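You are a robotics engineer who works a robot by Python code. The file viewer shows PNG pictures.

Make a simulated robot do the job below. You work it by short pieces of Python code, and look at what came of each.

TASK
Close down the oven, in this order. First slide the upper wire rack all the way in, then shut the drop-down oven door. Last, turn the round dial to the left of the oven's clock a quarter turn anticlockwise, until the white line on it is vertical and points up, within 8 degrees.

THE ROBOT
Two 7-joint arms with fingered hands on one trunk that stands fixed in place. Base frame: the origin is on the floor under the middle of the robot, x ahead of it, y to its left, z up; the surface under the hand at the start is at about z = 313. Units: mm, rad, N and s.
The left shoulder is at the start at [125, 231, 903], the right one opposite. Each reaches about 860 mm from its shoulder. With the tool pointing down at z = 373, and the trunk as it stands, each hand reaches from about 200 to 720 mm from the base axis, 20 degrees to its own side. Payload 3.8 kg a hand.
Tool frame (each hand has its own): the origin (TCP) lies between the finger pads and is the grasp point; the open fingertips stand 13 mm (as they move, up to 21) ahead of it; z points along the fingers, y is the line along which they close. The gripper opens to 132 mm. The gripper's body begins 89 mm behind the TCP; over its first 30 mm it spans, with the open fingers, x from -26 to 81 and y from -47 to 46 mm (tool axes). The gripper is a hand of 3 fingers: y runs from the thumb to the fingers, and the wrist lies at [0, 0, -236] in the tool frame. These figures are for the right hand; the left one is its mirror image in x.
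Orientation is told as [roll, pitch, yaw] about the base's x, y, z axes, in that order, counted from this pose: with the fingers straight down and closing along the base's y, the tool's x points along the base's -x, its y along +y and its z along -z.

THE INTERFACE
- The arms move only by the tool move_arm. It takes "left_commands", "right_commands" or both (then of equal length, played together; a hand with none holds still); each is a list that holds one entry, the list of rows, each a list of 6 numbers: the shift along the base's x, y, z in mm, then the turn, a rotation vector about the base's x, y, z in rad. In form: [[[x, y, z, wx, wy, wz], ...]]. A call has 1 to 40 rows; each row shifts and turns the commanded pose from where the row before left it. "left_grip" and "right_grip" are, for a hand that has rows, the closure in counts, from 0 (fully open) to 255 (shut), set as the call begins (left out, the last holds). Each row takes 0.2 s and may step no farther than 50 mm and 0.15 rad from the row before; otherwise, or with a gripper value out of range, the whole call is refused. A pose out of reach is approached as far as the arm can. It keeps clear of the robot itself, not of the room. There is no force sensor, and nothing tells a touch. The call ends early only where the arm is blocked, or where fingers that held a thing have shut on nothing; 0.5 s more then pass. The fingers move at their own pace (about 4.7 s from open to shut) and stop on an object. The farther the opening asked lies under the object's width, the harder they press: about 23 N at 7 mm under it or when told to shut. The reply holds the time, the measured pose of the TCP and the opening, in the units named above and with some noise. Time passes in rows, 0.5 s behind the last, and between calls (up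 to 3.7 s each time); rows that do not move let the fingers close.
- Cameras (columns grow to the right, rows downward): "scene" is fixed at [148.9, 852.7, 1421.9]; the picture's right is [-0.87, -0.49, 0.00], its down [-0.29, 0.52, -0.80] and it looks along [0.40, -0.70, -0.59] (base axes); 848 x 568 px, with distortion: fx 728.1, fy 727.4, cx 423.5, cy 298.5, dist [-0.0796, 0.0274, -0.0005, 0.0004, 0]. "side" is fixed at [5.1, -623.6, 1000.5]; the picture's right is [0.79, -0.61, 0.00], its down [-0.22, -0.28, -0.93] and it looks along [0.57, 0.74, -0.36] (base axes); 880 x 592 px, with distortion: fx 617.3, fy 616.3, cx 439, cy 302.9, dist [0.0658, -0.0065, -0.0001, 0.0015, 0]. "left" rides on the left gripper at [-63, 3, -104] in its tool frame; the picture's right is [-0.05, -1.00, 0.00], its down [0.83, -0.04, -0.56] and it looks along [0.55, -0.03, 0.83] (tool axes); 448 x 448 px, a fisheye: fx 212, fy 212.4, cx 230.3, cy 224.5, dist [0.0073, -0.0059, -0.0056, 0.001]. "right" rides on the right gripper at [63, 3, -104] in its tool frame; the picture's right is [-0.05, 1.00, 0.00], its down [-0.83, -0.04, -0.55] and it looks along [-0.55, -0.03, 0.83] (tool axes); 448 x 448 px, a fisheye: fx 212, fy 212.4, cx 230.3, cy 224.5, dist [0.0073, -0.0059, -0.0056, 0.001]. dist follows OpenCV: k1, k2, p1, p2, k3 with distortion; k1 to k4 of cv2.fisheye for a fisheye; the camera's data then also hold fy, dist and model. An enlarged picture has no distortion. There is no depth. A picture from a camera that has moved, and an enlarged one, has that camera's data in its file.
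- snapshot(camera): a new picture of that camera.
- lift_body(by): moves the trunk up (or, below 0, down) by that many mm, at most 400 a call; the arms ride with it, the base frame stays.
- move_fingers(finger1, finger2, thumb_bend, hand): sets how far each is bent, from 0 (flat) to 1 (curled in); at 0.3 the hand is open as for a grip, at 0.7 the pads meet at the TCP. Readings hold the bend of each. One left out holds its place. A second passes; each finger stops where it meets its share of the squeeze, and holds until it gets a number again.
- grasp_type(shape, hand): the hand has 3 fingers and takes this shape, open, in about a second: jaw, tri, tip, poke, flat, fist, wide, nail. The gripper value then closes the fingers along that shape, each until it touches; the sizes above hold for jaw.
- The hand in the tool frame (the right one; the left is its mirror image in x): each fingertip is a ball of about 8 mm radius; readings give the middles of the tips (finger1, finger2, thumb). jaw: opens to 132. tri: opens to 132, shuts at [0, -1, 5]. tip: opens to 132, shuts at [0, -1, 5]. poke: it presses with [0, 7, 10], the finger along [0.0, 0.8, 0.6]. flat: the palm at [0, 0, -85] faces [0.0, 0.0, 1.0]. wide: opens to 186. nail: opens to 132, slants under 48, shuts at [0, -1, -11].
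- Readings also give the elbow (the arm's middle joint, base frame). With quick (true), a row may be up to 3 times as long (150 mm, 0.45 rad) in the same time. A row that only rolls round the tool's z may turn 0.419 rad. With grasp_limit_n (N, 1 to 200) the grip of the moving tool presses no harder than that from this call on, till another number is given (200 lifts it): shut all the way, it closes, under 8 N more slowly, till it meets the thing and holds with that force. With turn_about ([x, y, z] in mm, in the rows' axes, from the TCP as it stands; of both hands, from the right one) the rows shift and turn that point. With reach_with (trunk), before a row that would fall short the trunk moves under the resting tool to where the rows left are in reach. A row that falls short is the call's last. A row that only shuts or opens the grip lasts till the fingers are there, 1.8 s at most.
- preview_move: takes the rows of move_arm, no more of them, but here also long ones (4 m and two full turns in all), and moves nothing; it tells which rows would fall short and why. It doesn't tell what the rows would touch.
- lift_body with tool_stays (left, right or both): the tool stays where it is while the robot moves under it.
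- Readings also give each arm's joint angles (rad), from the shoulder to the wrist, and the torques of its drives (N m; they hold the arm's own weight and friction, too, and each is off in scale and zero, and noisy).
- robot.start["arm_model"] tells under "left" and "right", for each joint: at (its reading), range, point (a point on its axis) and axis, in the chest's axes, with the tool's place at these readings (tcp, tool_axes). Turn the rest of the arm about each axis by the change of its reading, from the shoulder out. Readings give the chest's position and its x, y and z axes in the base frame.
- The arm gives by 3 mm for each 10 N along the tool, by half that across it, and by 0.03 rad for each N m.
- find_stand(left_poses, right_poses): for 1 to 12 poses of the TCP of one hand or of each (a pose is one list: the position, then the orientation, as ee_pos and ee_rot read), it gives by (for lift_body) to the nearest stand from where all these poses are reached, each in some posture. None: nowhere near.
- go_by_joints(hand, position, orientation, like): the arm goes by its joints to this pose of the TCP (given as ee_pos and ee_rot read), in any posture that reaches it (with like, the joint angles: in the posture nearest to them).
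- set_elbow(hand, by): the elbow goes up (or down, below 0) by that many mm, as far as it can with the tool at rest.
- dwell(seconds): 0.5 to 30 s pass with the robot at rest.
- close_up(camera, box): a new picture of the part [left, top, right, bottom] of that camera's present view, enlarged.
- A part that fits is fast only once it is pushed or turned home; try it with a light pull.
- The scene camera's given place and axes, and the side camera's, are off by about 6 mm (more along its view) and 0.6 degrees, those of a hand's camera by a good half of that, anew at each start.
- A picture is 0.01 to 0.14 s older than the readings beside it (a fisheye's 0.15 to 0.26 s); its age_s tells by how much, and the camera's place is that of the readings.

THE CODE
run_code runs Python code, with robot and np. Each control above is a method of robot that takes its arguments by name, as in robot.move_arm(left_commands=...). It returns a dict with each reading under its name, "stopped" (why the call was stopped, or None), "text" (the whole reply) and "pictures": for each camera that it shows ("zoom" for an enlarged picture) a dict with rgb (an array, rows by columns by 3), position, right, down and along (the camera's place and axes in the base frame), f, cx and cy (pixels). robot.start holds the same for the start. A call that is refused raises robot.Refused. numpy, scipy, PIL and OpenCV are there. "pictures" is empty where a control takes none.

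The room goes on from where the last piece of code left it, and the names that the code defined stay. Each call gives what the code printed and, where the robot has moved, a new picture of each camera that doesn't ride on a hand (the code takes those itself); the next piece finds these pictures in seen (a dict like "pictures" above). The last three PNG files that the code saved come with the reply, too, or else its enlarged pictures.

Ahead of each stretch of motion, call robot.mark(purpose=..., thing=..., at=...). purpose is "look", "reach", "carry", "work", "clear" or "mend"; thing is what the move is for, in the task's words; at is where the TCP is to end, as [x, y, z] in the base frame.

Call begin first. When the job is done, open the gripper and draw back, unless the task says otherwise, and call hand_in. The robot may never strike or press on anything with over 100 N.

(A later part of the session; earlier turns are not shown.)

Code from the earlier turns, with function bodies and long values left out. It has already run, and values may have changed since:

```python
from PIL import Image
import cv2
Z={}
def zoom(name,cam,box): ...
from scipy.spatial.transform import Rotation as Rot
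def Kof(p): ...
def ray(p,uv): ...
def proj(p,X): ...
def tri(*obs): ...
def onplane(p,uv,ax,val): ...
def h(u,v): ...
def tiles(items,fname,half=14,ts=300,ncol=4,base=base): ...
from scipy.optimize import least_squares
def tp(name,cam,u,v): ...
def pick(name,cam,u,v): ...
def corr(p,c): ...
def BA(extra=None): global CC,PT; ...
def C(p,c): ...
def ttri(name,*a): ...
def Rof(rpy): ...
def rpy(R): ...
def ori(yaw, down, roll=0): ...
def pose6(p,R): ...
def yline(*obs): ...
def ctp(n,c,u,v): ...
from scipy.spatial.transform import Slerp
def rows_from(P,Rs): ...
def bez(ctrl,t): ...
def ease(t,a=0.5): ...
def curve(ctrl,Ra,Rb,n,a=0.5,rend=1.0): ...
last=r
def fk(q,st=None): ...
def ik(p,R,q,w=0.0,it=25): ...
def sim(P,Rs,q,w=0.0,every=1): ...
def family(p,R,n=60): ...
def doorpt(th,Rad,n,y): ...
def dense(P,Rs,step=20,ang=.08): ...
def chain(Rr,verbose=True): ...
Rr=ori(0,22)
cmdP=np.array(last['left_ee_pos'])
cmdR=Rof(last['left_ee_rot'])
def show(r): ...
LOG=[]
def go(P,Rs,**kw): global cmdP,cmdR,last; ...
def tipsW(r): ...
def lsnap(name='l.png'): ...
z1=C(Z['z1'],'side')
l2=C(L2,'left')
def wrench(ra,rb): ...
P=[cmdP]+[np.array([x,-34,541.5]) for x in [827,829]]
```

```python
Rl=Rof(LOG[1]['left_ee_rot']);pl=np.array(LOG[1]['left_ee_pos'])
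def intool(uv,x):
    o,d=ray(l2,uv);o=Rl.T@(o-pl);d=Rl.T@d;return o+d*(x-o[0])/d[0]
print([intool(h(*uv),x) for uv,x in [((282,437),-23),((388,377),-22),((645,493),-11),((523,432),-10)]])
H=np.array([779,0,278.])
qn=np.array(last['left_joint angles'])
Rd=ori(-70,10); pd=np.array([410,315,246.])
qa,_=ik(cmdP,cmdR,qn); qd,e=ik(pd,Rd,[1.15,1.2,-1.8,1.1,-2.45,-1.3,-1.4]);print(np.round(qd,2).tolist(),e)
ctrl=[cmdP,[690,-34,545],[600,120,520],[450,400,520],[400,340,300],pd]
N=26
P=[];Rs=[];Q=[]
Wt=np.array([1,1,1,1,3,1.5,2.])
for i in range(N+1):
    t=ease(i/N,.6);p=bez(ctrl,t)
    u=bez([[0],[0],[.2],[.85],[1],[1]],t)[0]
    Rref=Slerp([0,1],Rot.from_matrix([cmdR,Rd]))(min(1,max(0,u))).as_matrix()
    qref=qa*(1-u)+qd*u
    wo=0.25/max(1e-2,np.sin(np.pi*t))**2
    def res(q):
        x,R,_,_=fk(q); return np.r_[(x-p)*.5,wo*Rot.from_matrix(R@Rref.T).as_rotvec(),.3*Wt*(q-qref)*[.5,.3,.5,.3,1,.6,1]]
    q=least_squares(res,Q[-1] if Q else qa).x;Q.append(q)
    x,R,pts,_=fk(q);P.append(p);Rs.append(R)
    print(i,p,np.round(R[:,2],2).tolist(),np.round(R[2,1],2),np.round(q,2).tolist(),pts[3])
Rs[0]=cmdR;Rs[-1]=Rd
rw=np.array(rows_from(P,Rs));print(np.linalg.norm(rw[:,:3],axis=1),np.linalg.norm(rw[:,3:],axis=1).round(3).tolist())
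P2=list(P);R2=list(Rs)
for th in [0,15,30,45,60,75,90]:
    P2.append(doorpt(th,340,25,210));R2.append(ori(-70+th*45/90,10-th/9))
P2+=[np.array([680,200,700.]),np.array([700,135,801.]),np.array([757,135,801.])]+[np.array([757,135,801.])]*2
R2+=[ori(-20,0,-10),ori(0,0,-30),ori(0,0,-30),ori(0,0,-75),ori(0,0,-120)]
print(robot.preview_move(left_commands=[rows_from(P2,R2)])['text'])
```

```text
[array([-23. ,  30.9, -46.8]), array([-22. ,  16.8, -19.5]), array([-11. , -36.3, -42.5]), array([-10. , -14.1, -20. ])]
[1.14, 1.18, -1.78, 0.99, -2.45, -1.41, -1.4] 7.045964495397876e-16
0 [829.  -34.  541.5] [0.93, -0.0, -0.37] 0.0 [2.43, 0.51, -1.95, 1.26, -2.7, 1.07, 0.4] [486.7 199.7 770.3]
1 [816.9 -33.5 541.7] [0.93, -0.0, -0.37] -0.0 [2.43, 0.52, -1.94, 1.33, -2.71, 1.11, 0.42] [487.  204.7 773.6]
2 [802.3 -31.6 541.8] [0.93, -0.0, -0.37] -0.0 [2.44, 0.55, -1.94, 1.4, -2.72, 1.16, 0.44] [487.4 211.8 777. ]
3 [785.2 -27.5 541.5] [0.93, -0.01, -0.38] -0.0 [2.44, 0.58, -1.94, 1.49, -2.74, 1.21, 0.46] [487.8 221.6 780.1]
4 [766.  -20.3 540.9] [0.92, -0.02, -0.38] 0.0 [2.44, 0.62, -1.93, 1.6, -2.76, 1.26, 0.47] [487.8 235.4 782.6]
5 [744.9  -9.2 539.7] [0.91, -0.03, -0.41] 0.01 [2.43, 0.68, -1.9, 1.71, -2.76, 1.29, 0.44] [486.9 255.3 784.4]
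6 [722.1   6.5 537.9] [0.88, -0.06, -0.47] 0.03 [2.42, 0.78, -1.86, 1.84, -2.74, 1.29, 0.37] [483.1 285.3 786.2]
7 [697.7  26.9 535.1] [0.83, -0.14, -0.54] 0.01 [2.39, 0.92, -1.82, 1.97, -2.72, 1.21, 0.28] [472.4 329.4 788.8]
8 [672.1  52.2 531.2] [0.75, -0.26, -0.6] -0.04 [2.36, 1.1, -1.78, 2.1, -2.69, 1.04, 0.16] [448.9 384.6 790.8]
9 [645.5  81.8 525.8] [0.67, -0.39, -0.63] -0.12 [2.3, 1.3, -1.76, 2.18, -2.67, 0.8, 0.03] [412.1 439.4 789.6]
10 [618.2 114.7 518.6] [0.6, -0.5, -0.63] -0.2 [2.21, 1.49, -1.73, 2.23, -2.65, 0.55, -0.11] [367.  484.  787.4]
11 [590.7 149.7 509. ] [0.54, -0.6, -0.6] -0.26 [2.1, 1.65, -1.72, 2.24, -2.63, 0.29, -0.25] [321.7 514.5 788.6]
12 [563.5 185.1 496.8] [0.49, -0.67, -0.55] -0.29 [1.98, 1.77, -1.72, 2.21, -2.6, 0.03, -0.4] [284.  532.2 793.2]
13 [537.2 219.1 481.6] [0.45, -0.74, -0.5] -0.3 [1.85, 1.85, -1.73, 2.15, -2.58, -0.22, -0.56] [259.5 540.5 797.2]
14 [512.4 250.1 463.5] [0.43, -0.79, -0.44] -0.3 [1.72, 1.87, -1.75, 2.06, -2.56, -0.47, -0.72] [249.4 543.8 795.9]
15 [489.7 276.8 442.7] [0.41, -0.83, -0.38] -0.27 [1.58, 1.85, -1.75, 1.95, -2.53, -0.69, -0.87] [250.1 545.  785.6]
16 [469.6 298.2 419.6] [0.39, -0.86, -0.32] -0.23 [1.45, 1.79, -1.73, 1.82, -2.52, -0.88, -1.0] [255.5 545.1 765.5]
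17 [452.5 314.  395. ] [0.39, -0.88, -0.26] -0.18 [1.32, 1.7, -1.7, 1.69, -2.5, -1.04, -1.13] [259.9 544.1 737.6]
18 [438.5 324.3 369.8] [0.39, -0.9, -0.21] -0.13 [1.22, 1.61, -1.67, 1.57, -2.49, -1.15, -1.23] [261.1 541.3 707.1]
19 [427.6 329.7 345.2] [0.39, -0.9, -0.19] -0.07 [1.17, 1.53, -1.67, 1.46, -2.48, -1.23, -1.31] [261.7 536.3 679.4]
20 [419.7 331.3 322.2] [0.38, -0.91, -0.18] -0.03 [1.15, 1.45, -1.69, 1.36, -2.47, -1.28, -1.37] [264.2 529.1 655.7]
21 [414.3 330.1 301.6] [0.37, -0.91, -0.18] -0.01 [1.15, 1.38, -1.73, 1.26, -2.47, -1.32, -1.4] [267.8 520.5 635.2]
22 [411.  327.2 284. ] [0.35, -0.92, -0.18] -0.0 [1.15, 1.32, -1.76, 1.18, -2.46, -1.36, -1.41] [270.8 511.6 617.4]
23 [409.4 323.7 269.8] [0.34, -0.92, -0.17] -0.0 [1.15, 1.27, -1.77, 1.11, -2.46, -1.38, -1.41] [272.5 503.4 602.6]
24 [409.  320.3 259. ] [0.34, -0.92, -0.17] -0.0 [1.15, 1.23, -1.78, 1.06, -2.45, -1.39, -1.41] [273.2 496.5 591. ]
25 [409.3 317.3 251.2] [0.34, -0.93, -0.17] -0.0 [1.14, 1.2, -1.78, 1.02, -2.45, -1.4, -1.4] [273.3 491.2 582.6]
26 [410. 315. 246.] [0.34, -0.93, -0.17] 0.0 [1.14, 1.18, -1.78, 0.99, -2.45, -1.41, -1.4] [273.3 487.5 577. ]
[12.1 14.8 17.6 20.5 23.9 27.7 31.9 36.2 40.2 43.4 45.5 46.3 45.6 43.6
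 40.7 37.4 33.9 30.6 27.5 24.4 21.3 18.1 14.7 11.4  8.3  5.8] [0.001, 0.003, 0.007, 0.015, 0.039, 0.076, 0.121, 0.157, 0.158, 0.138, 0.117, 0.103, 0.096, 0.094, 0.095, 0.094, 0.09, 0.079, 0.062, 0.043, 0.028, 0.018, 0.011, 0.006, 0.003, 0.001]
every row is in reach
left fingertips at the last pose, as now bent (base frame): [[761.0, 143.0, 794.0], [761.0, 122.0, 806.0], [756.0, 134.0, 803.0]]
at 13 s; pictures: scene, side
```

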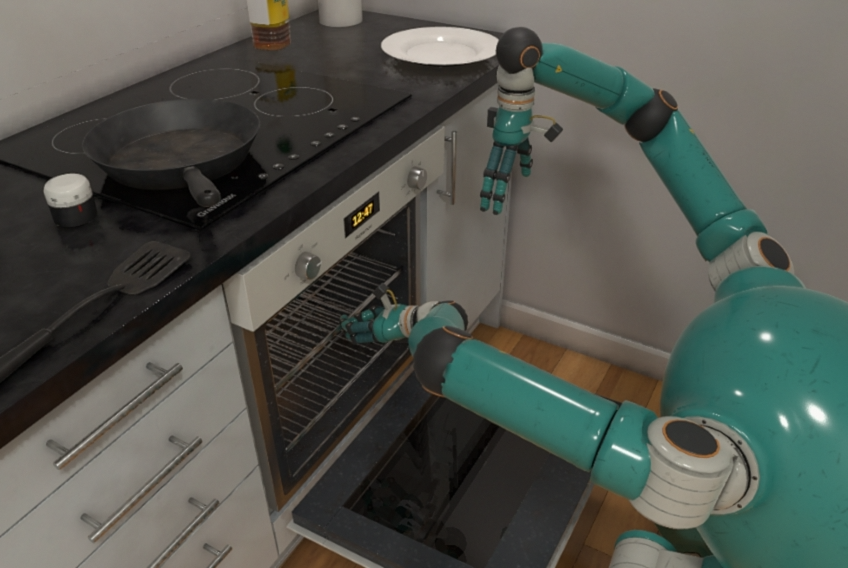

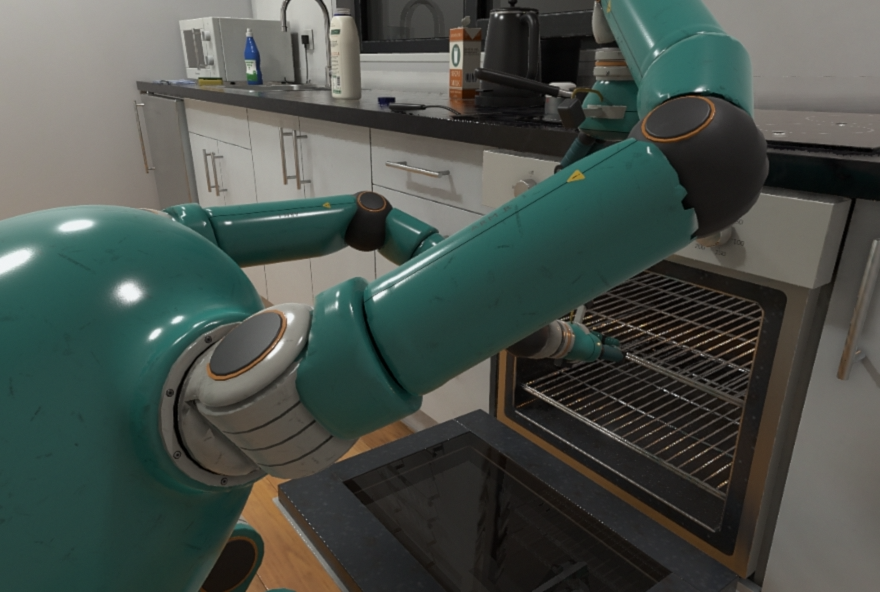

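```python
def resample(P,Rs,n):
    from scipy.interpolate import CubicSpline
    t=np.linspace(0,1,len(P));u=np.linspace(0,1,n+1)
    return list(CubicSpline(t,np.array(P))(u)),list(Slerp(t,Rot.from_matrix(Rs))(u).as_matrix())
Pa,Ra=resample(P,Rs,29)
pv=robot.preview_move(left_commands=[rows_from(Pa,Ra)])['text'];print(pv)
if pv.startswith('every'):
    robot.mark(purpose='reach',thing='oven door',at=[440,210,246])
    r=go(Pa,Ra)
    L3=lsnap()
    zoom('za','left',[130,90,350,270])
```

```text
every row is in reach
left fingertips at the last pose, as now bent (base frame): [[414.0, 310.0, 258.0], [413.0, 314.0, 234.0], [409.0, 315.0, 247.0]]
stopped stopped in row 2 (left hand): the held thing left the tool; the commanded pose is now the measured one t 13.7
pos [808.7, -35.2, 540.6] err [ 398.7 -350.2  294.6] roterr deg [ 7.5 10.5 69.9] w 0.1 [0.73, 0.73, 0.75]
tips [[816.7, -33.8, 550.4], [808.4, -34.2, 527.8], [807.8, -33.1, 541.2]] [[-12.1, 1.4, 3.7], [12.0, 1.0, 4.6], [-0.2, 2.1, -1.0]]
q [2.435, 0.527, -1.943, 1.36, -2.704, 1.14, 0.422] tau [20.25, 5.86, 5.53, -1.73, -0.82, 0.32, 0.01] elb [490.6, 203.9, 773.8]
chest [117.1, -0.3, 765.0] right [574.7, -189.3, 835.6]
clock: 13.7
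left_ee_pos: [808.7, -35.2, 540.6]
left_ee_rot: [0.006, -1.184, -0.003]
left_grip_width: 0.1
left_shape: jaw
left_bend: [0.73, 0.73, 0.75]
left_fingertips: [[-12.1, 1.4, 3.7], [12.0, 1.0, 4.6], [-0.2, 2.1, -1.0]]
left_joint angles: [2.435, 0.527, -1.943, 1.36, -2.704, 1.14, 0.422]
left_joint torques: [20.25, 5.86, 5.53, -1.73, -0.82, 0.32, 0.01]
left_elbow: [490.6, 203.9, 773.8]
right_ee_pos: [574.7, -189.3, 835.6]
right_ee_rot: [-0.004, 0.004, -0.001]
right_grip_width: 131.9
right_shape: jaw
right_bend: [0.3, 0.3, 0.3]
right_fingertips: [[11.9, 74.6, 5.9], [-12.3, 74.3, 5.1], [0.2, -75.0, 4.1]]
right_joint angles: [2.909, 1.183, -1.429, 1.41, -1.114, 2.016, 2.51]
right_joint torques: [13.38, -0.42, 4.82, -2.19, 0.04, -0.02, -0.01]
right_elbow: [396.6, -387.6, 933.8]
left joints allow a turn about the tool's z of: [3.84, -2.793]
trunk travel left (down, up): [-69.0, 412.0]
chest position: [117.1, -0.3, 765.0]
chest axes: [[0.6924, 0.0, -0.7215], [0.0, 1.0, 0.0], [0.7215, 0.0, 0.6924]]
stopped in row 2 (left hand): the held thing left the tool; the commanded pose is now the measured one
za (448, 448, 3) {'position': array([735.6, -31.1, 640.4]), 'right': array([ 0., -1.,  0.]), 'down': array([-0.8, -0. , -0.6]), 'along': array([ 0.6, -0. , -0.8]), 'f': 329.7, 'cx': 198.9, 'cy': 323.2, 'age_s': 0.238}
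at 14 s; pictures: scene, side, l.png, za.png
```

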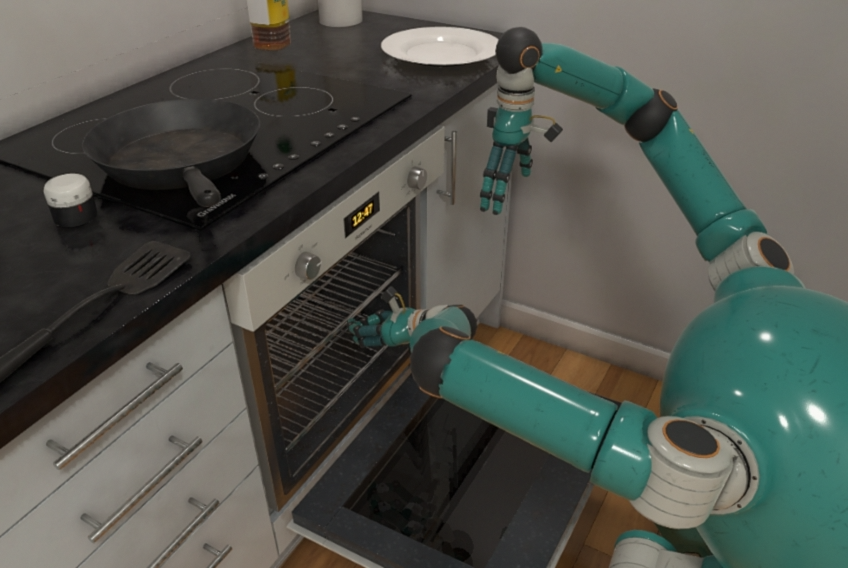

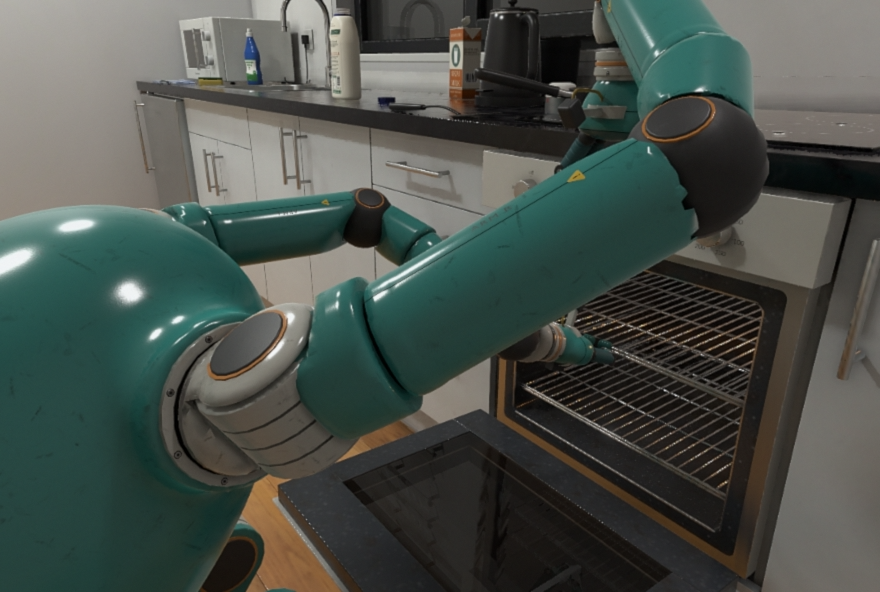

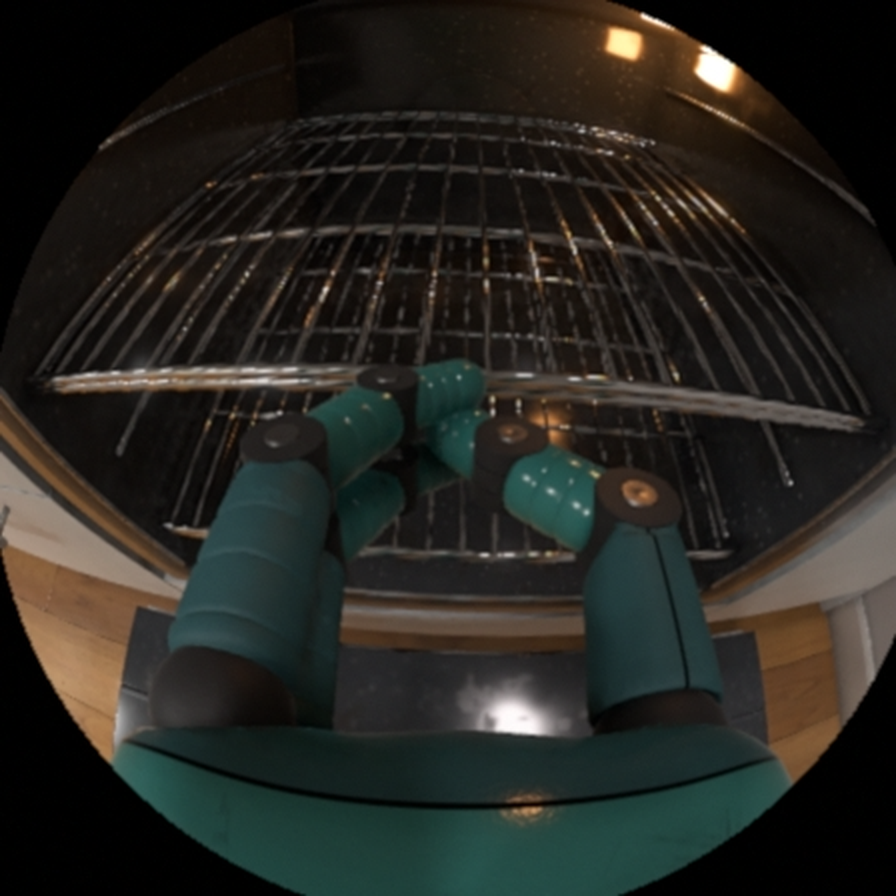

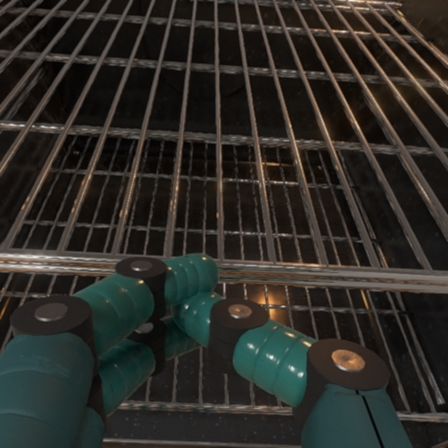

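```python
def sync():
    global cmdP,cmdR
    cmdP=np.array(last['left_ee_pos']);cmdR=Rof(last['left_ee_rot'])
sync()
def go(P,Rs,**kw):
    global cmdP,cmdR,last
    r=robot.move_arm(left_commands=[rows_from(P,Rs)],**kw)
    cmdP=np.array(P[-1],float);cmdR=Rs[-1];last=r;LOG.append(r)
    show(r)
    if r['stopped']: sync()
    return r
p=robot.close_up(camera='side',box=[610,340,757,438])['pictures']['zoom']
g=lambda p: cv2.cvtColor(p['rgb'],cv2.COLOR_RGB2GRAY)[150:400,350:750].astype(np.float32)
d_home=np.abs(g(p)-g(Z['zb3'])).mean(); d_prev=np.abs(g(p)-g(Z['zb'])).mean(); d_same=np.abs(g(Z['zb2'])-g(Z['zb3'])).mean()
print(d_home,d_prev,d_same)
Pb=[cmdP]+Pa[3:];Rb=[cmdR]+Ra[3:]
pv=robot.preview_move(left_commands=[rows_from(Pb,Rb)])['text'];print(pv)
if pv.startswith('every') and d_home<d_same*1.5+.3:
    robot.mark(purpose='reach',thing='oven door',at=[440,210,246])
    r=go(Pb,Rb,left_grip=215)
    L3=lsnap()
    zoom('za','left',[130,90,350,270])
else: Image.fromarray(p['rgb']).save('chk.png')
```

```text
0.77856 9.83108 0.75522
every row is in reach
left fingertips at the last pose, as now bent (base frame): [[412.0, 311.0, 258.0], [411.0, 315.0, 235.0], [411.0, 318.0, 247.0]]
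stopped None t 19.6
pos [409.3, 315.8, 247.8] err [-0.7  0.8  1.8] roterr deg [-0.1  0.1  0.1] w 20.1 [0.63, 0.63, 0.64]
tips [[430.7, 314.6, 258.6], [428.1, 318.4, 234.5], [391.7, 305.0, 247.3]] [[-12.1, 19.7, 6.5], [12.4, 18.6, 6.3], [-0.2, -20.2, 4.1]]
q [1.15, 1.173, -1.801, 0.993, -2.433, -1.414, -1.405] tau [4.63, 17.28, 1.24, -0.02, -0.03, -0.98, -0.02] elb [274.4, 486.9, 576.7]
chest [117.0, -0.3, 765.2] right [574.7, -189.3, 835.6]
za (448, 448, 3) {'position': array([380.2, 401. , 327.3]), 'right': array([-0.9, -0.3,  0.1]), 'down': array([-0.3,  0.6, -0.7]), 'along': array([ 0.2, -0.7, -0.7]), 'f': 329.7, 'cx': 198.9, 'cy': 323.2, 'age_s': 0.247}
at 20 s; pictures: scene, side, l.png, za.png
```

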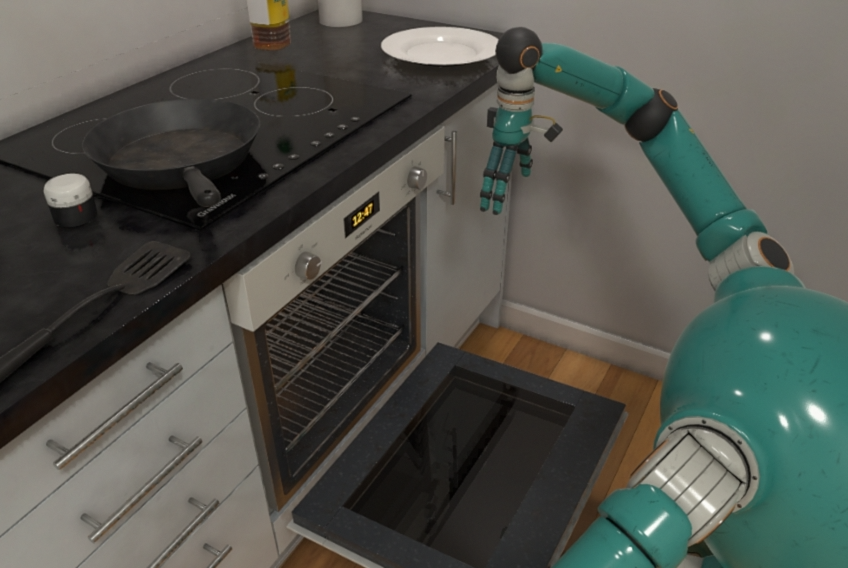

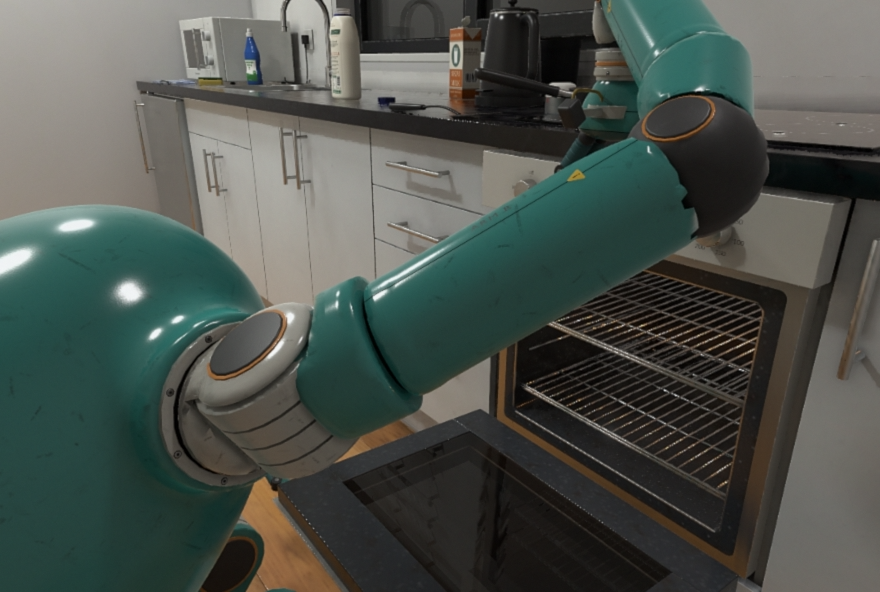

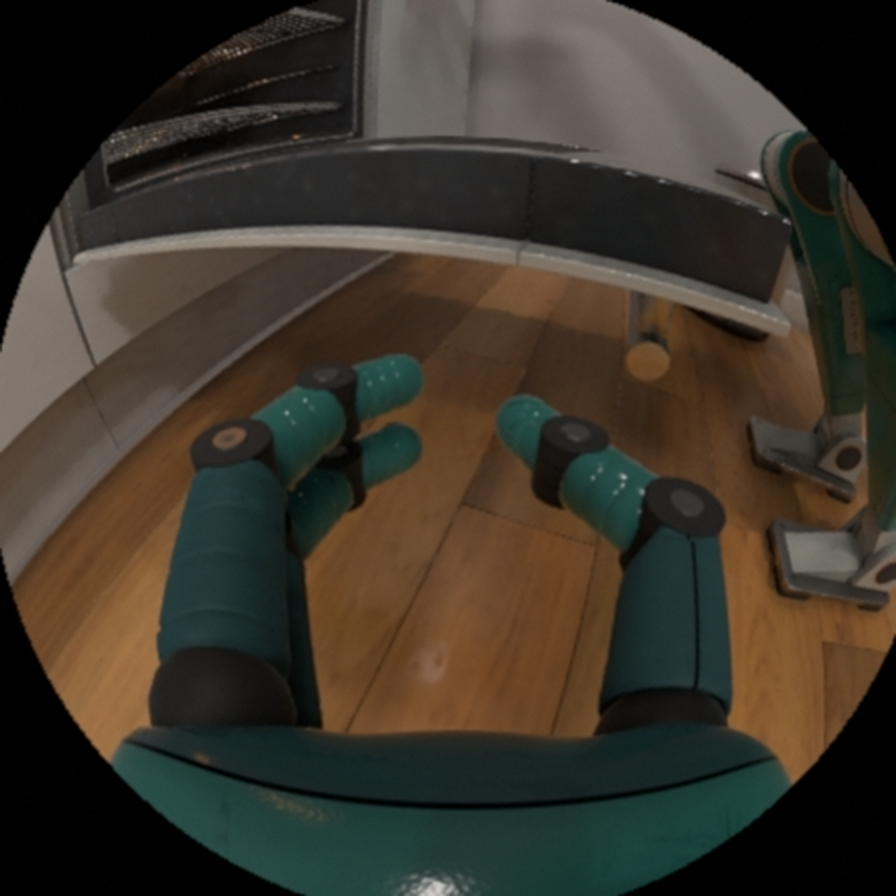

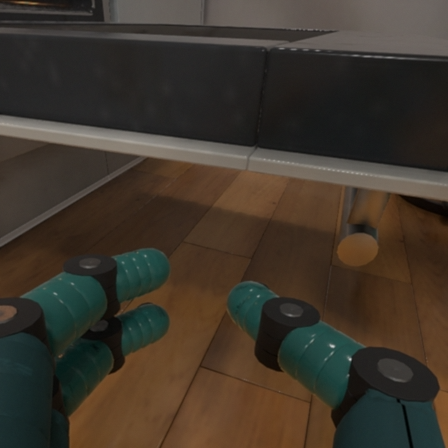

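```python
l3=C(L3,'left');za=C(Z['za'],'left')
for n,p,uv,y in [('seam bottom',za,(248,168),261.5),('seam top',za,(268,47),248.5),('free bottom',l3,h(786,338),261.5),('hinge bottom',l3,h(74,265),261.5),('free top',l3,h(791,222),248.5)]:
    print(n,onplane(p,uv,1,y))
o,d=ray(za,(357,249));a=np.arccos(ray(za,(357,232))[1]@ray(za,(357,266))[1])
for y in [230,215,200,185]:
    X=onplane(za,(357,249),1,y);print('handle end',X,'dia',a*np.linalg.norm(X-o))
Rl=Rof(last['left_ee_rot']);pl=np.array(last['left_ee_pos']);l2=l3
print([intool(h(*uv),x) for uv,x in [((228,438),-21),((327,374),-20),((396,377),-12),((686,502),-9),((573,431),-8),((523,420),0)]])
```

```text
seam bottom [408.6 261.5 280. ]
seam top [410.8 248.5 316.9]
free bottom [312.8 261.5 282.6]
hinge bottom [777.9 261.5 263.8]
free top [320.6 248.5 320.1]
handle end [352.2 230.  240.9] dia 17.11820868184521
handle end [349.7 215.  233.5] dia 18.62722559179161
handle end [347.2 200.  226.1] dia 20.136242501738014
handle end [344.7 185.  218.7] dia 21.645259411684417
[array([-21. ,  42.4, -41.4]), array([-20. ,  31.5, -10. ]), array([-12. ,  17.1,   7.3]), array([ -9. , -49.3, -39.3]), array([ -8. , -29.8, -10.8]), array([  0. , -20.2,   7.8])]
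at 20 s; pictures: none, as the robot has not moved
```

```python
H=np.array([780,0,276.]);NF=4.0   # outer face 4 mm outside of the hinge axis
def seg(pts,rs):
    o=[]
    for i in range(len(pts)-1):
        for t in np.linspace(0,1,6): o.append(list(np.array(pts[i])*(1-t)+np.array(pts[i+1])*t)+[rs[i]*(1-t)+rs[i+1]*t])
    return o
FING=np.array(sum([seg([(x,30,-85),(x,43,-41),(x,32,-10),(x,19,6.5)],[10,10,9,8]) for x in(-12,12)],[])+seg([(0,-32,-85),(0,-49,-39),(0,-30,-11),(0,-20,5)],[10,10,9,8]))
BODY=np.array([[0,y,z,28] for y in(-19,0,19) for z in(-108,-125,-150)]+[[0,0,z,40] for z in(-170,-200,-236)],float)
CAM=np.array([[-63,3,-108,24.]])
def clear(p,R,th,S):
    t=np.radians(th);W=S[:,:3]@R.T+p-H
    rr=W@[-np.cos(t),0,np.sin(t)];nn=W@[-np.sin(t),0,-np.cos(t)];y=W[:,1]
    def box(lo,hi):
        q=np.stack([rr,y,nn],1);d=np.maximum(lo-q,q-hi);return np.linalg.norm(np.maximum(d,0),axis=1)+np.minimum(d.max(1),0)
    dd=np.minimum(box(np.array([0,-331,NF-6]),np.array([470,262,NF])),box(np.array([5,-319,NF-38]),np.array([463,249,NF-6])))-S[:,3]
    dh=box(np.array([418,-300,0]),np.array([438,232,NF+58]))-S[:,3]
    i=dd.argmin();return dd.min(),dh.min(),S[i,:3],(rr[i],y[i])
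from scipy.interpolate import PchipInterpolator as PI
from scipy.optimize import brentq
fy=PI([0,30,60,92],[-70,-64,-48,-24]);fd=PI([0,20,45,70,92],[10,-3,-10,-6,0]);fyy=PI([0,45,92],[212,212,208])
def doorpose(th):
    R=ori(float(fy(th)),float(fd(th)));Rad=338+12*th/90
    n=brentq(lambda n:clear(doorpt(th,Rad,n,fyy(th)),R,th,FING)[0],10,90)
    return doorpt(th,Rad,n,fyy(th)),R
for th in [1.3,10,20,30,40,50,60,70,80,90]:
    p,R=doorpose(th);f=clear(p,R,th,FING)
    print(th,p,'contact',f[2],np.array(f[3]),'handle',round(f[1]),'body',np.array(clear(p,R,th,BODY)[:2]),'cam',np.array(clear(p,R,th,CAM)[:2]))
pin=doorpose(1.3)[0]
Pi=[bez([cmdP,[424,280,244],[pin[0],212,238],pin],t) for t in [0,.1,.22,.36,.5,.65,.82,1]]
for p in Pi: print(p,np.array(clear(p,Rd,1.3,FING)[:2]))
ths1=[2.5,4.2,6.5,9,12,15,18,21,23.5,25]
P=Pi+[doorpose(t)[0] for t in ths1];Rs=[cmdR]*7+[doorpose(1.3)[1]]+[doorpose(t)[1] for t in ths1]
rest=[doorpose(t) for t in range(30,91,5)]
print(robot.preview_move(left_commands=[rows_from(P+[a for a,b in rest],Rs+[b for a,b in rest])])['text'])
```

```text
1.3 [441.2 212.  250.9] contact [-12.  43. -41.] [311.5 263. ] handle 10 body [17.7 49.8] cam [32.2 73.6]
10 [440.3 212.  303.9] contact [-12.   40.8 -34.8] [316.3 258.6] handle 10 body [26.8 49.1] cam [32.1 66.4]
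20 [448.8 212.  362.1] contact [-12.  32. -10.] [320.9 234.4] handle 11 body [40.4 47.2] cam [29.6 61.8]
30 [466.7 212.  417.4] contact [-12.  32. -10.] [326.8 236.2] handle 16 body [50.5 46.8] cam [31.6 61.1]
40 [494.6 212.  470.1] contact [-12.  32. -10.] [333.2 238.3] handle 26 body [57.6 49.4] cam [38.2 58.8]
50 [532.3 211.9 518.1] contact [-12.  32. -10.] [340.2 240.3] handle 35 body [63.  51.6] cam [46.3 52.7]
60 [578.1 211.5 559. ] contact [-12.   19.    6.5] [348.4 220.7] handle 43 body [68.2 54.2] cam [56.3 44.8]
70 [631.3 210.6 591.5] contact [-12.   19.    6.5] [353.6 221.4] handle 50 body [73.4 58.2] cam [68.5 40. ]
80 [690.6 209.5 614.3] contact [-12.   19.    6.5] [358.2 222.1] handle 51 body [78.7 63. ] cam [82.  39.4]
90 [753.8 208.3 626. ] contact [12.  19.   6.5] [338.1 222.5] handle 47 body [83.7 67.4] cam [94.9 42.5]
[410. 315. 246.] [46.7 70.2]
[414.3 303.6 245.3] [38.7 62.1]
[419.5 288.2 244.3] [26.9 52.2]
[425.4 269.1 243.4] [18.1 39.7]
[430.8 250.4 242.9] [14.8 27.2]
[435.7 232.7 243.3] [10.8 15.1]
[439.6 218.  245.6] [5.8 9.8]
[441.2 212.  250.9] [-0.7 10.5]
every row is in reach
left fingertips at the last pose, as now bent (base frame): [[767.0, 224.0, 639.0], [767.0, 224.0, 615.0], [748.0, 190.0, 627.0]]
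at 20 s; pictures: scene, side
```

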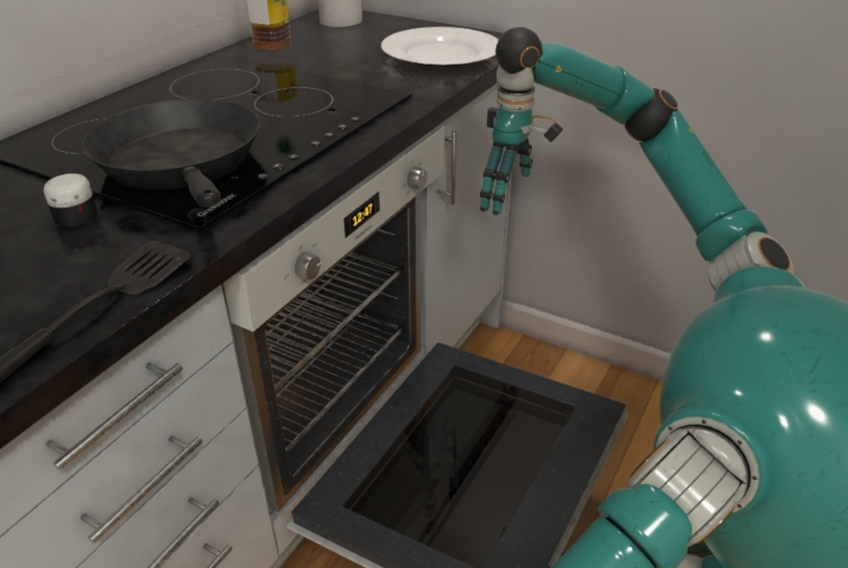

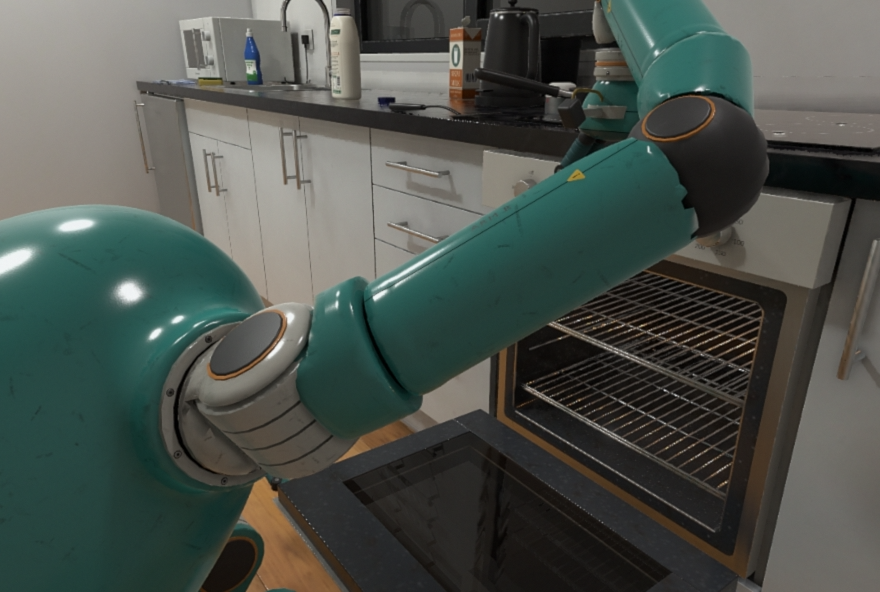

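```python
fyy=PI([0,45,92],[208,210,208])
def doorpose(th):
    R=ori(float(fy(th)),float(fd(th)));Rad=334+16*th/90
    n=brentq(lambda n:clear(doorpt(th,Rad,n,fyy(th)),R,th,FING)[0],10,90)
    return doorpt(th,Rad,n,fyy(th)),R
pin=doorpose(1.3)[0]-[0,0,3]
Pi,Ri=curve([cmdP,[424,280,244],[pin[0]-3,215,240],pin],cmdR,doorpose(1.3)[1],7)
robot.mark(purpose='reach',thing='oven door',at=pin.tolist())
r=go(Pi,Ri)
if not r['stopped'] and np.linalg.norm(np.array(r['left_ee_pos'])-cmdP)<4:
    robot.mark(purpose='work',thing='oven door',at=doorpose(90)[0].tolist())
    ths1=[1.6,2.8,4.5,6.7,9.2,12,15,17.8,20]
    r=go([cmdP]+[doorpose(t)[0] for t in ths1],[cmdR]+[doorpose(t)[1] for t in ths1])
    print(wrench(LOG[-2],LOG[-1]))
L4=lsnap()
```

```text
stopped None t 21.3
pos [445.0, 209.2, 250.6] err [-0.1  1.1  3.1] roterr deg [ 0.1 -0.1  0. ] w 20.1 [0.63, 0.63, 0.64]
tips [[466.3, 208.2, 261.6], [464.0, 211.6, 237.4], [427.4, 198.4, 250.1]] [[-12.1, 19.7, 6.5], [12.4, 18.6, 6.3], [-0.2, -20.2, 4.1]]
q [1.244, 1.126, -1.742, 1.222, -2.403, -1.136, -1.477] tau [6.66, 13.1, 2.3, 1.28, -0.16, -1.06, 0.03] elb [299.2, 470.2, 572.9]
chest [117.0, -0.3, 765.2] right [574.7, -189.3, 835.5]
stopped None t 23.6
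pos [450.3, 210.6, 356.6] err [-1.4  1.2 -4.4] roterr deg [-0.6  1.6 -0.2] w 19.3 [0.64, 0.63, 0.64]
tips [[468.9, 212.3, 368.0], [469.8, 211.4, 344.0], [433.3, 198.9, 357.6]] [[-11.6, 17.4, 6.3], [12.4, 18.6, 6.3], [-0.2, -20.2, 4.1]]
q [1.262, 1.325, -1.698, 1.536, -2.342, -1.218, -1.518] tau [12.45, 17.05, 8.94, 7.05, -0.39, -6.58, -0.7] elb [290.9, 501.8, 626.1]
chest [117.6, -0.4, 764.5] right [573.8, -188.2, 835.9]
[-3.3  4.9 27.6]
at 24 s; pictures: scene, side, l.png
```

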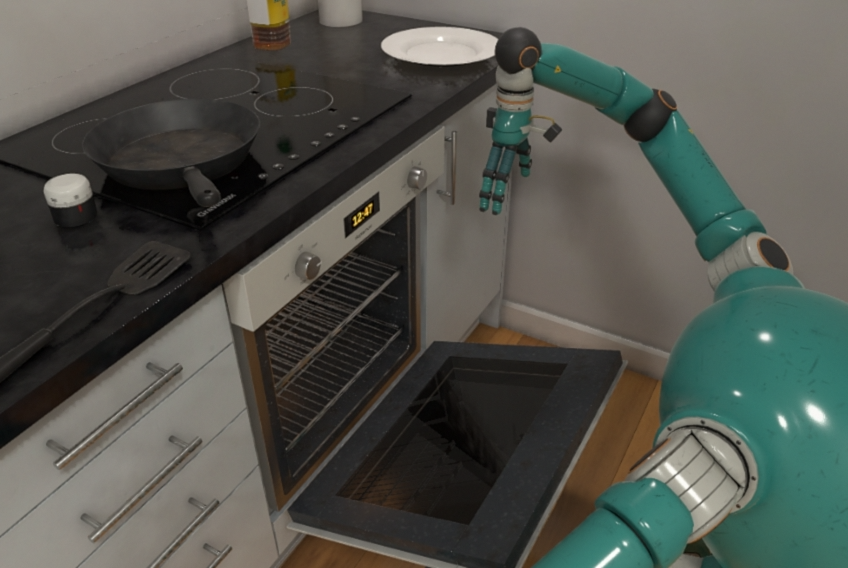

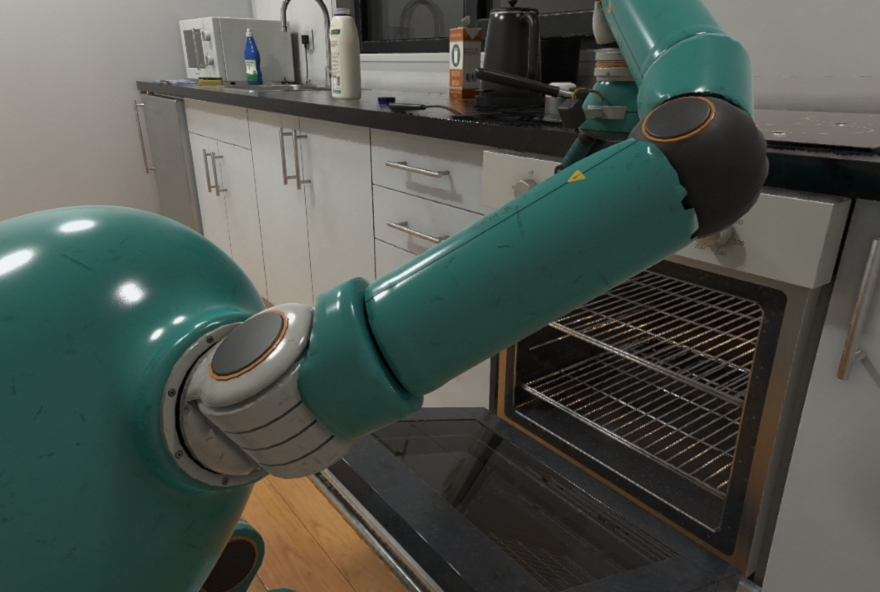

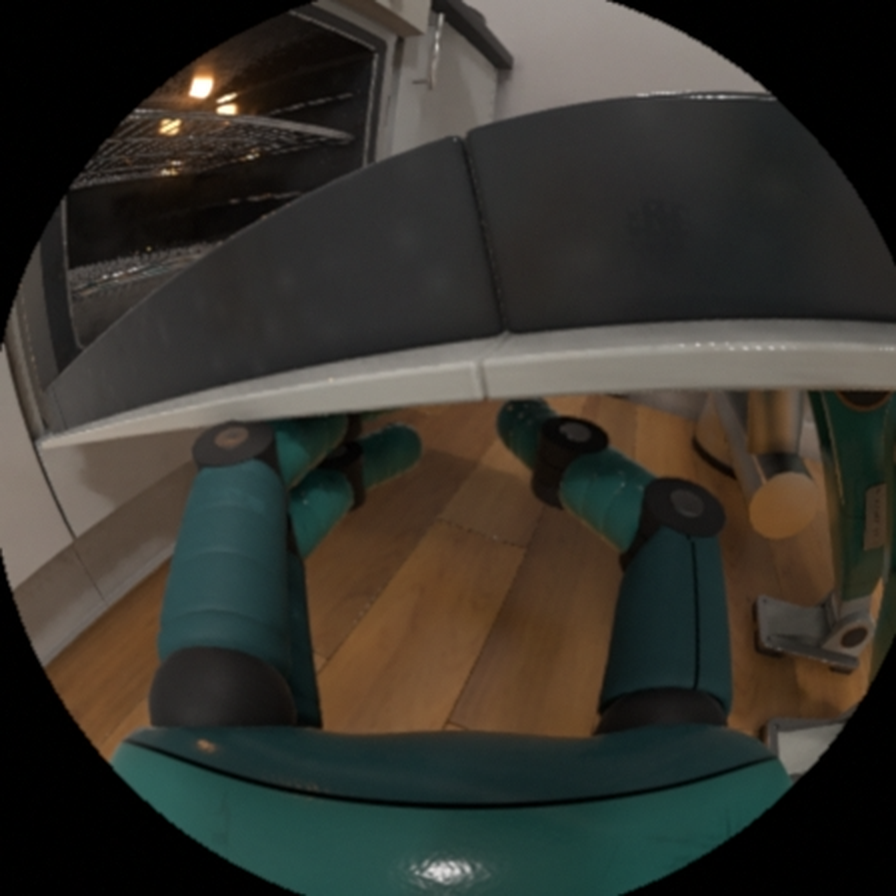

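```python
ths=[21.5,23.8]+list(np.arange(26.5,72,3.0))+[74.2,76.7,79,81,82.8,84.4,85.8,87,88]
P=[cmdP]+[doorpose(t)[0] for t in ths];Rs=[cmdR]+[doorpose(t)[1] for t in ths]
pv=robot.preview_move(left_commands=[rows_from(P,Rs)])['text'];print(len(ths),pv)
if pv.startswith('every'):
    r=go(P,Rs)
    L5=lsnap()
    zoom('zb','side',[700,230,880,420])
    zoom('zc','scene',[200,270,400,420])
```

```text
27 every row is in reach
left fingertips at the last pose, as now bent (base frame): [[754.0, 222.0, 638.0], [755.0, 223.0, 614.0], [735.0, 190.0, 626.0]]
stopped None t 29.4
pos [740.2, 210.6, 625.2] err [-0.9  2.3  0.7] roterr deg [ 0.1 -0.1  0. ] w 20.7 [0.63, 0.63, 0.64]
tips [[752.7, 226.3, 637.3], [754.6, 224.1, 613.0], [734.5, 190.8, 625.4]] [[-12.0, 19.7, 4.2], [12.4, 18.6, 6.3], [-0.2, -20.2, 4.1]]
q [1.758, 1.543, -1.333, 1.936, -0.935, -0.578, -2.288] tau [11.11, 11.6, 6.84, 1.53, -0.34, -0.92, -0.01] elb [333.3, 510.5, 743.7]
chest [115.4, -0.0, 765.0] right [573.9, -189.4, 836.4]
zb (587, 880, 3) {'position': array([   5.1, -623.6, 1000.5]), 'right': array([ 0.8, -0.6,  0. ]), 'down': array([-0.2, -0.3, -0.9]), 'along': array([ 0.6,  0.7, -0.4]), 'f': 1929.3, 'cx': -525.1, 'cy': 225.2, 'age_s': 0.052}
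zc (572, 848, 3) {'position': array([ 148.9,  852.7, 1421.9]), 'right': array([-0.9, -0.5,  0. ]), 'down': array([-0.3,  0.5, -0.8]), 'along': array([ 0.4, -0.7, -0.6]), 'f': 2745.4, 'cx': 893.8, 'cy': 108.3, 'age_s': 0.041}
at 29 s; pictures: scene, side, l.png, zb.png, zc.png
```

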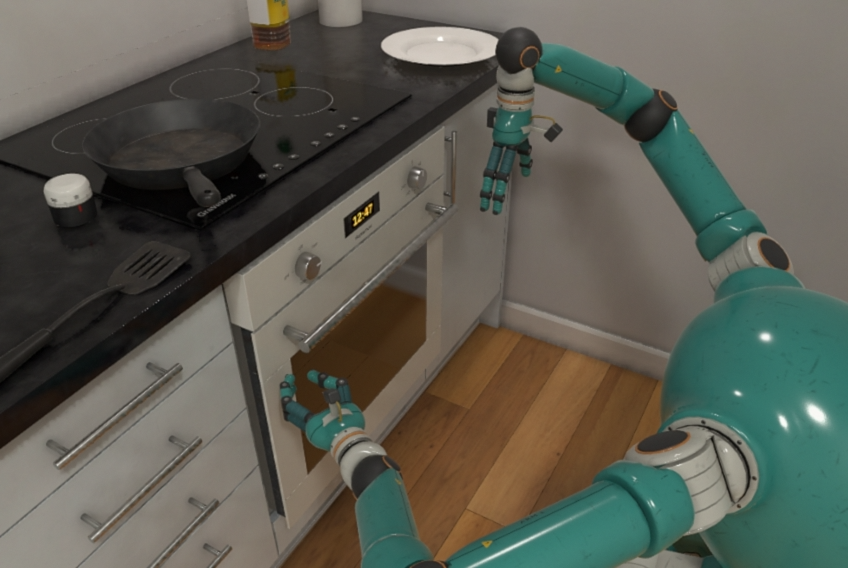

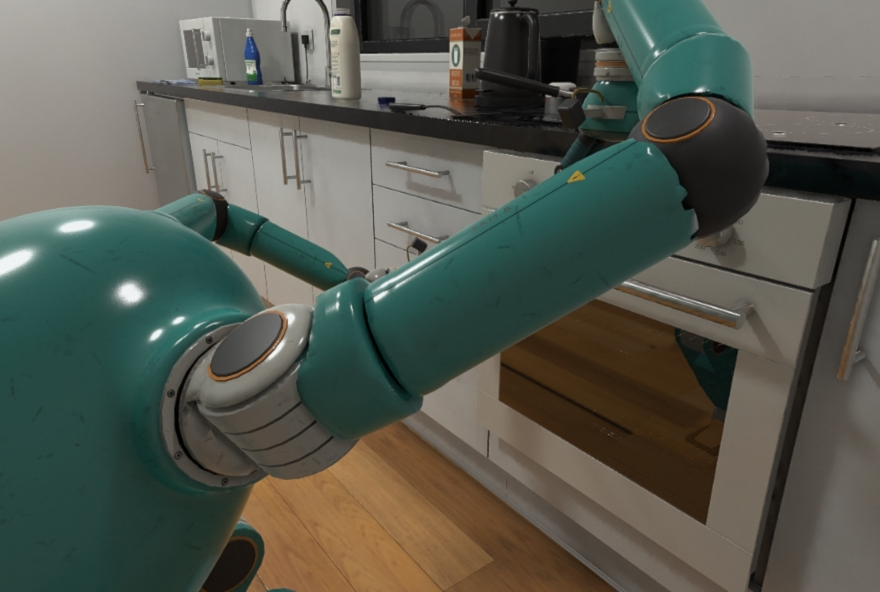

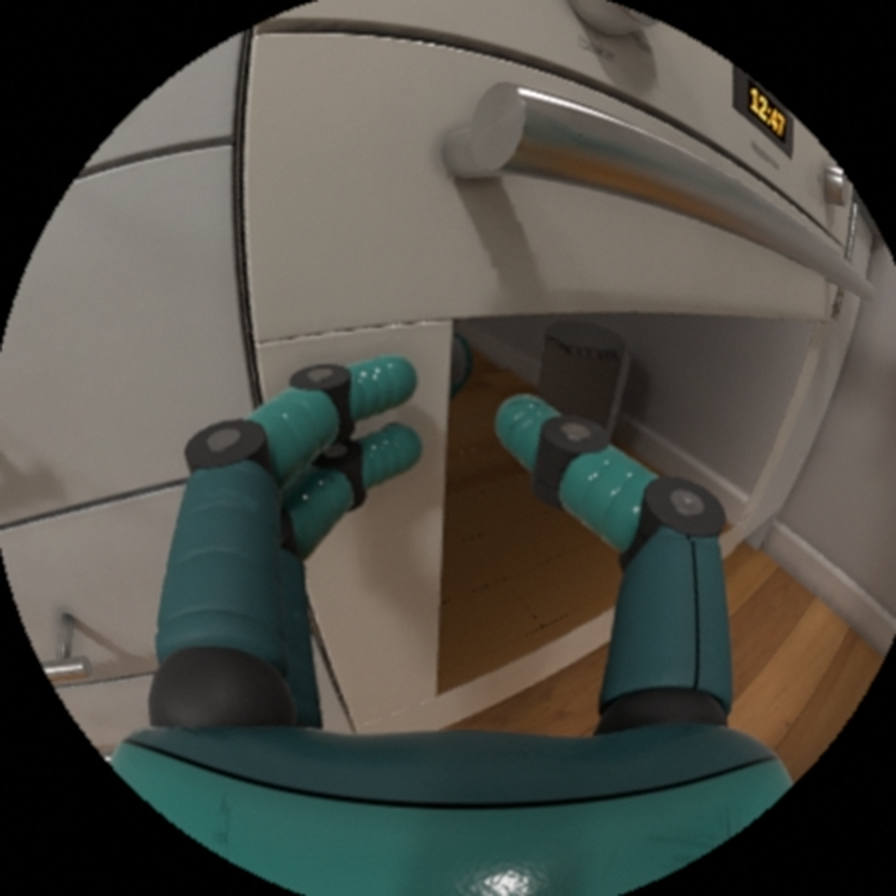

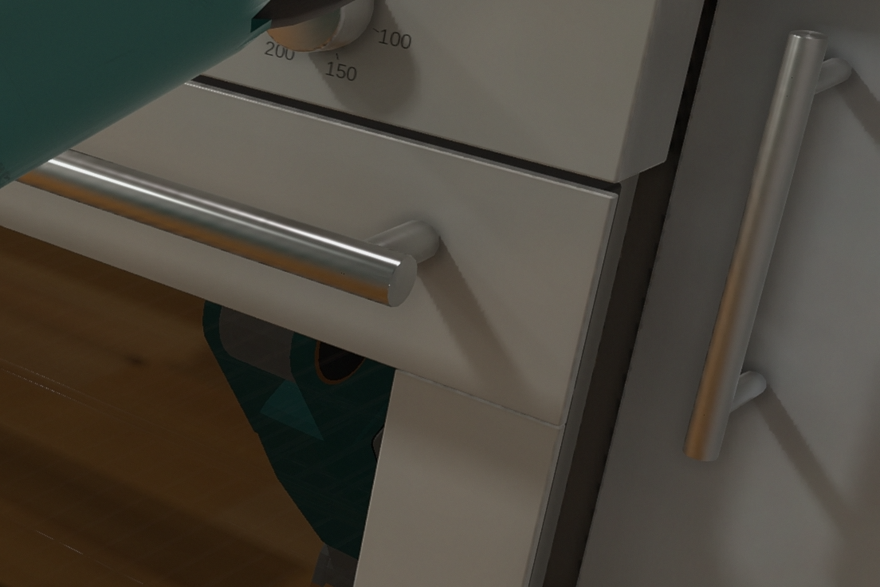

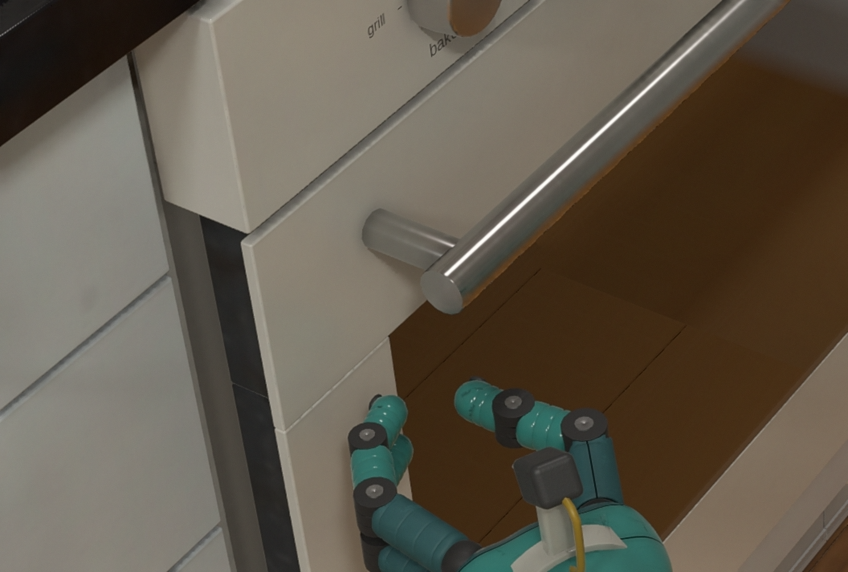

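```python
zc=C(Z['zc'],'scene');zb=C(Z['zb'],'side');l5=C(L5,'left')
print('door TL',onplane(zc,(248,243),1,261.6),'panel BL',onplane(zc,(247,233),1,261.6))
print('door TR',onplane(zb,(613,195),1,-331.4),'panel BR',onplane(zb,(617,183),1,-331.4))
print('door TL tri',tri((zc,(248,243)),(l5,h(256,33))),'win TL',tri((zc,(388,337)),(l5,h(453,319))))
zoom('za','left',[260,0,350,60])
zoom('sc_dial2','scene',[238,218,380,313])
zoom('zr','right',[350,215,440,290])
```

```text
door TL [776.  261.6 747. ] panel BL [775.6 261.6 752.2]
door TR [ 778.1 -331.4  746.4] panel BR [ 779.2 -331.4  751.1]
door TL tri (array([778.9, 259.7, 743.6]), array([0.8, 0.8])) win TL (array([772.8, 196.2, 648.8]), array([1.4, 1.4]))
za (448, 448, 3) {'position': array([648.4, 261.1, 686.7]), 'right': array([-0.5, -0.9,  0. ]), 'down': array([-0.5,  0.2, -0.8]), 'along': array([ 0.7, -0.4, -0.5]), 'f': 227.8, 'cx': -40.7, 'cy': 488.4, 'age_s': 0.251}
sc_dial2 (572, 848, 3) {'position': array([ 148.9,  852.7, 1421.9]), 'right': array([-0.9, -0.5,  0. ]), 'down': array([-0.3,  0.5, -0.8]), 'along': array([ 0.4, -0.7, -0.6]), 'f': 4314.8, 'cx': 1106.0, 'cy': 482.7, 'age_s': 0.041}
zr (448, 448, 3) {'position': array([ 510.8, -184.2,  939.4]), 'right': array([ 0.1,  1. , -0. ]), 'down': array([ 0.8, -0. ,  0.6]), 'along': array([ 0.6, -0. , -0.8]), 'f': 449.0, 'cx': -284.4, 'cy': 125.1, 'age_s': 0.188}
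at 29 s; pictures: za.png, sc_dial2.png, zr.png
```

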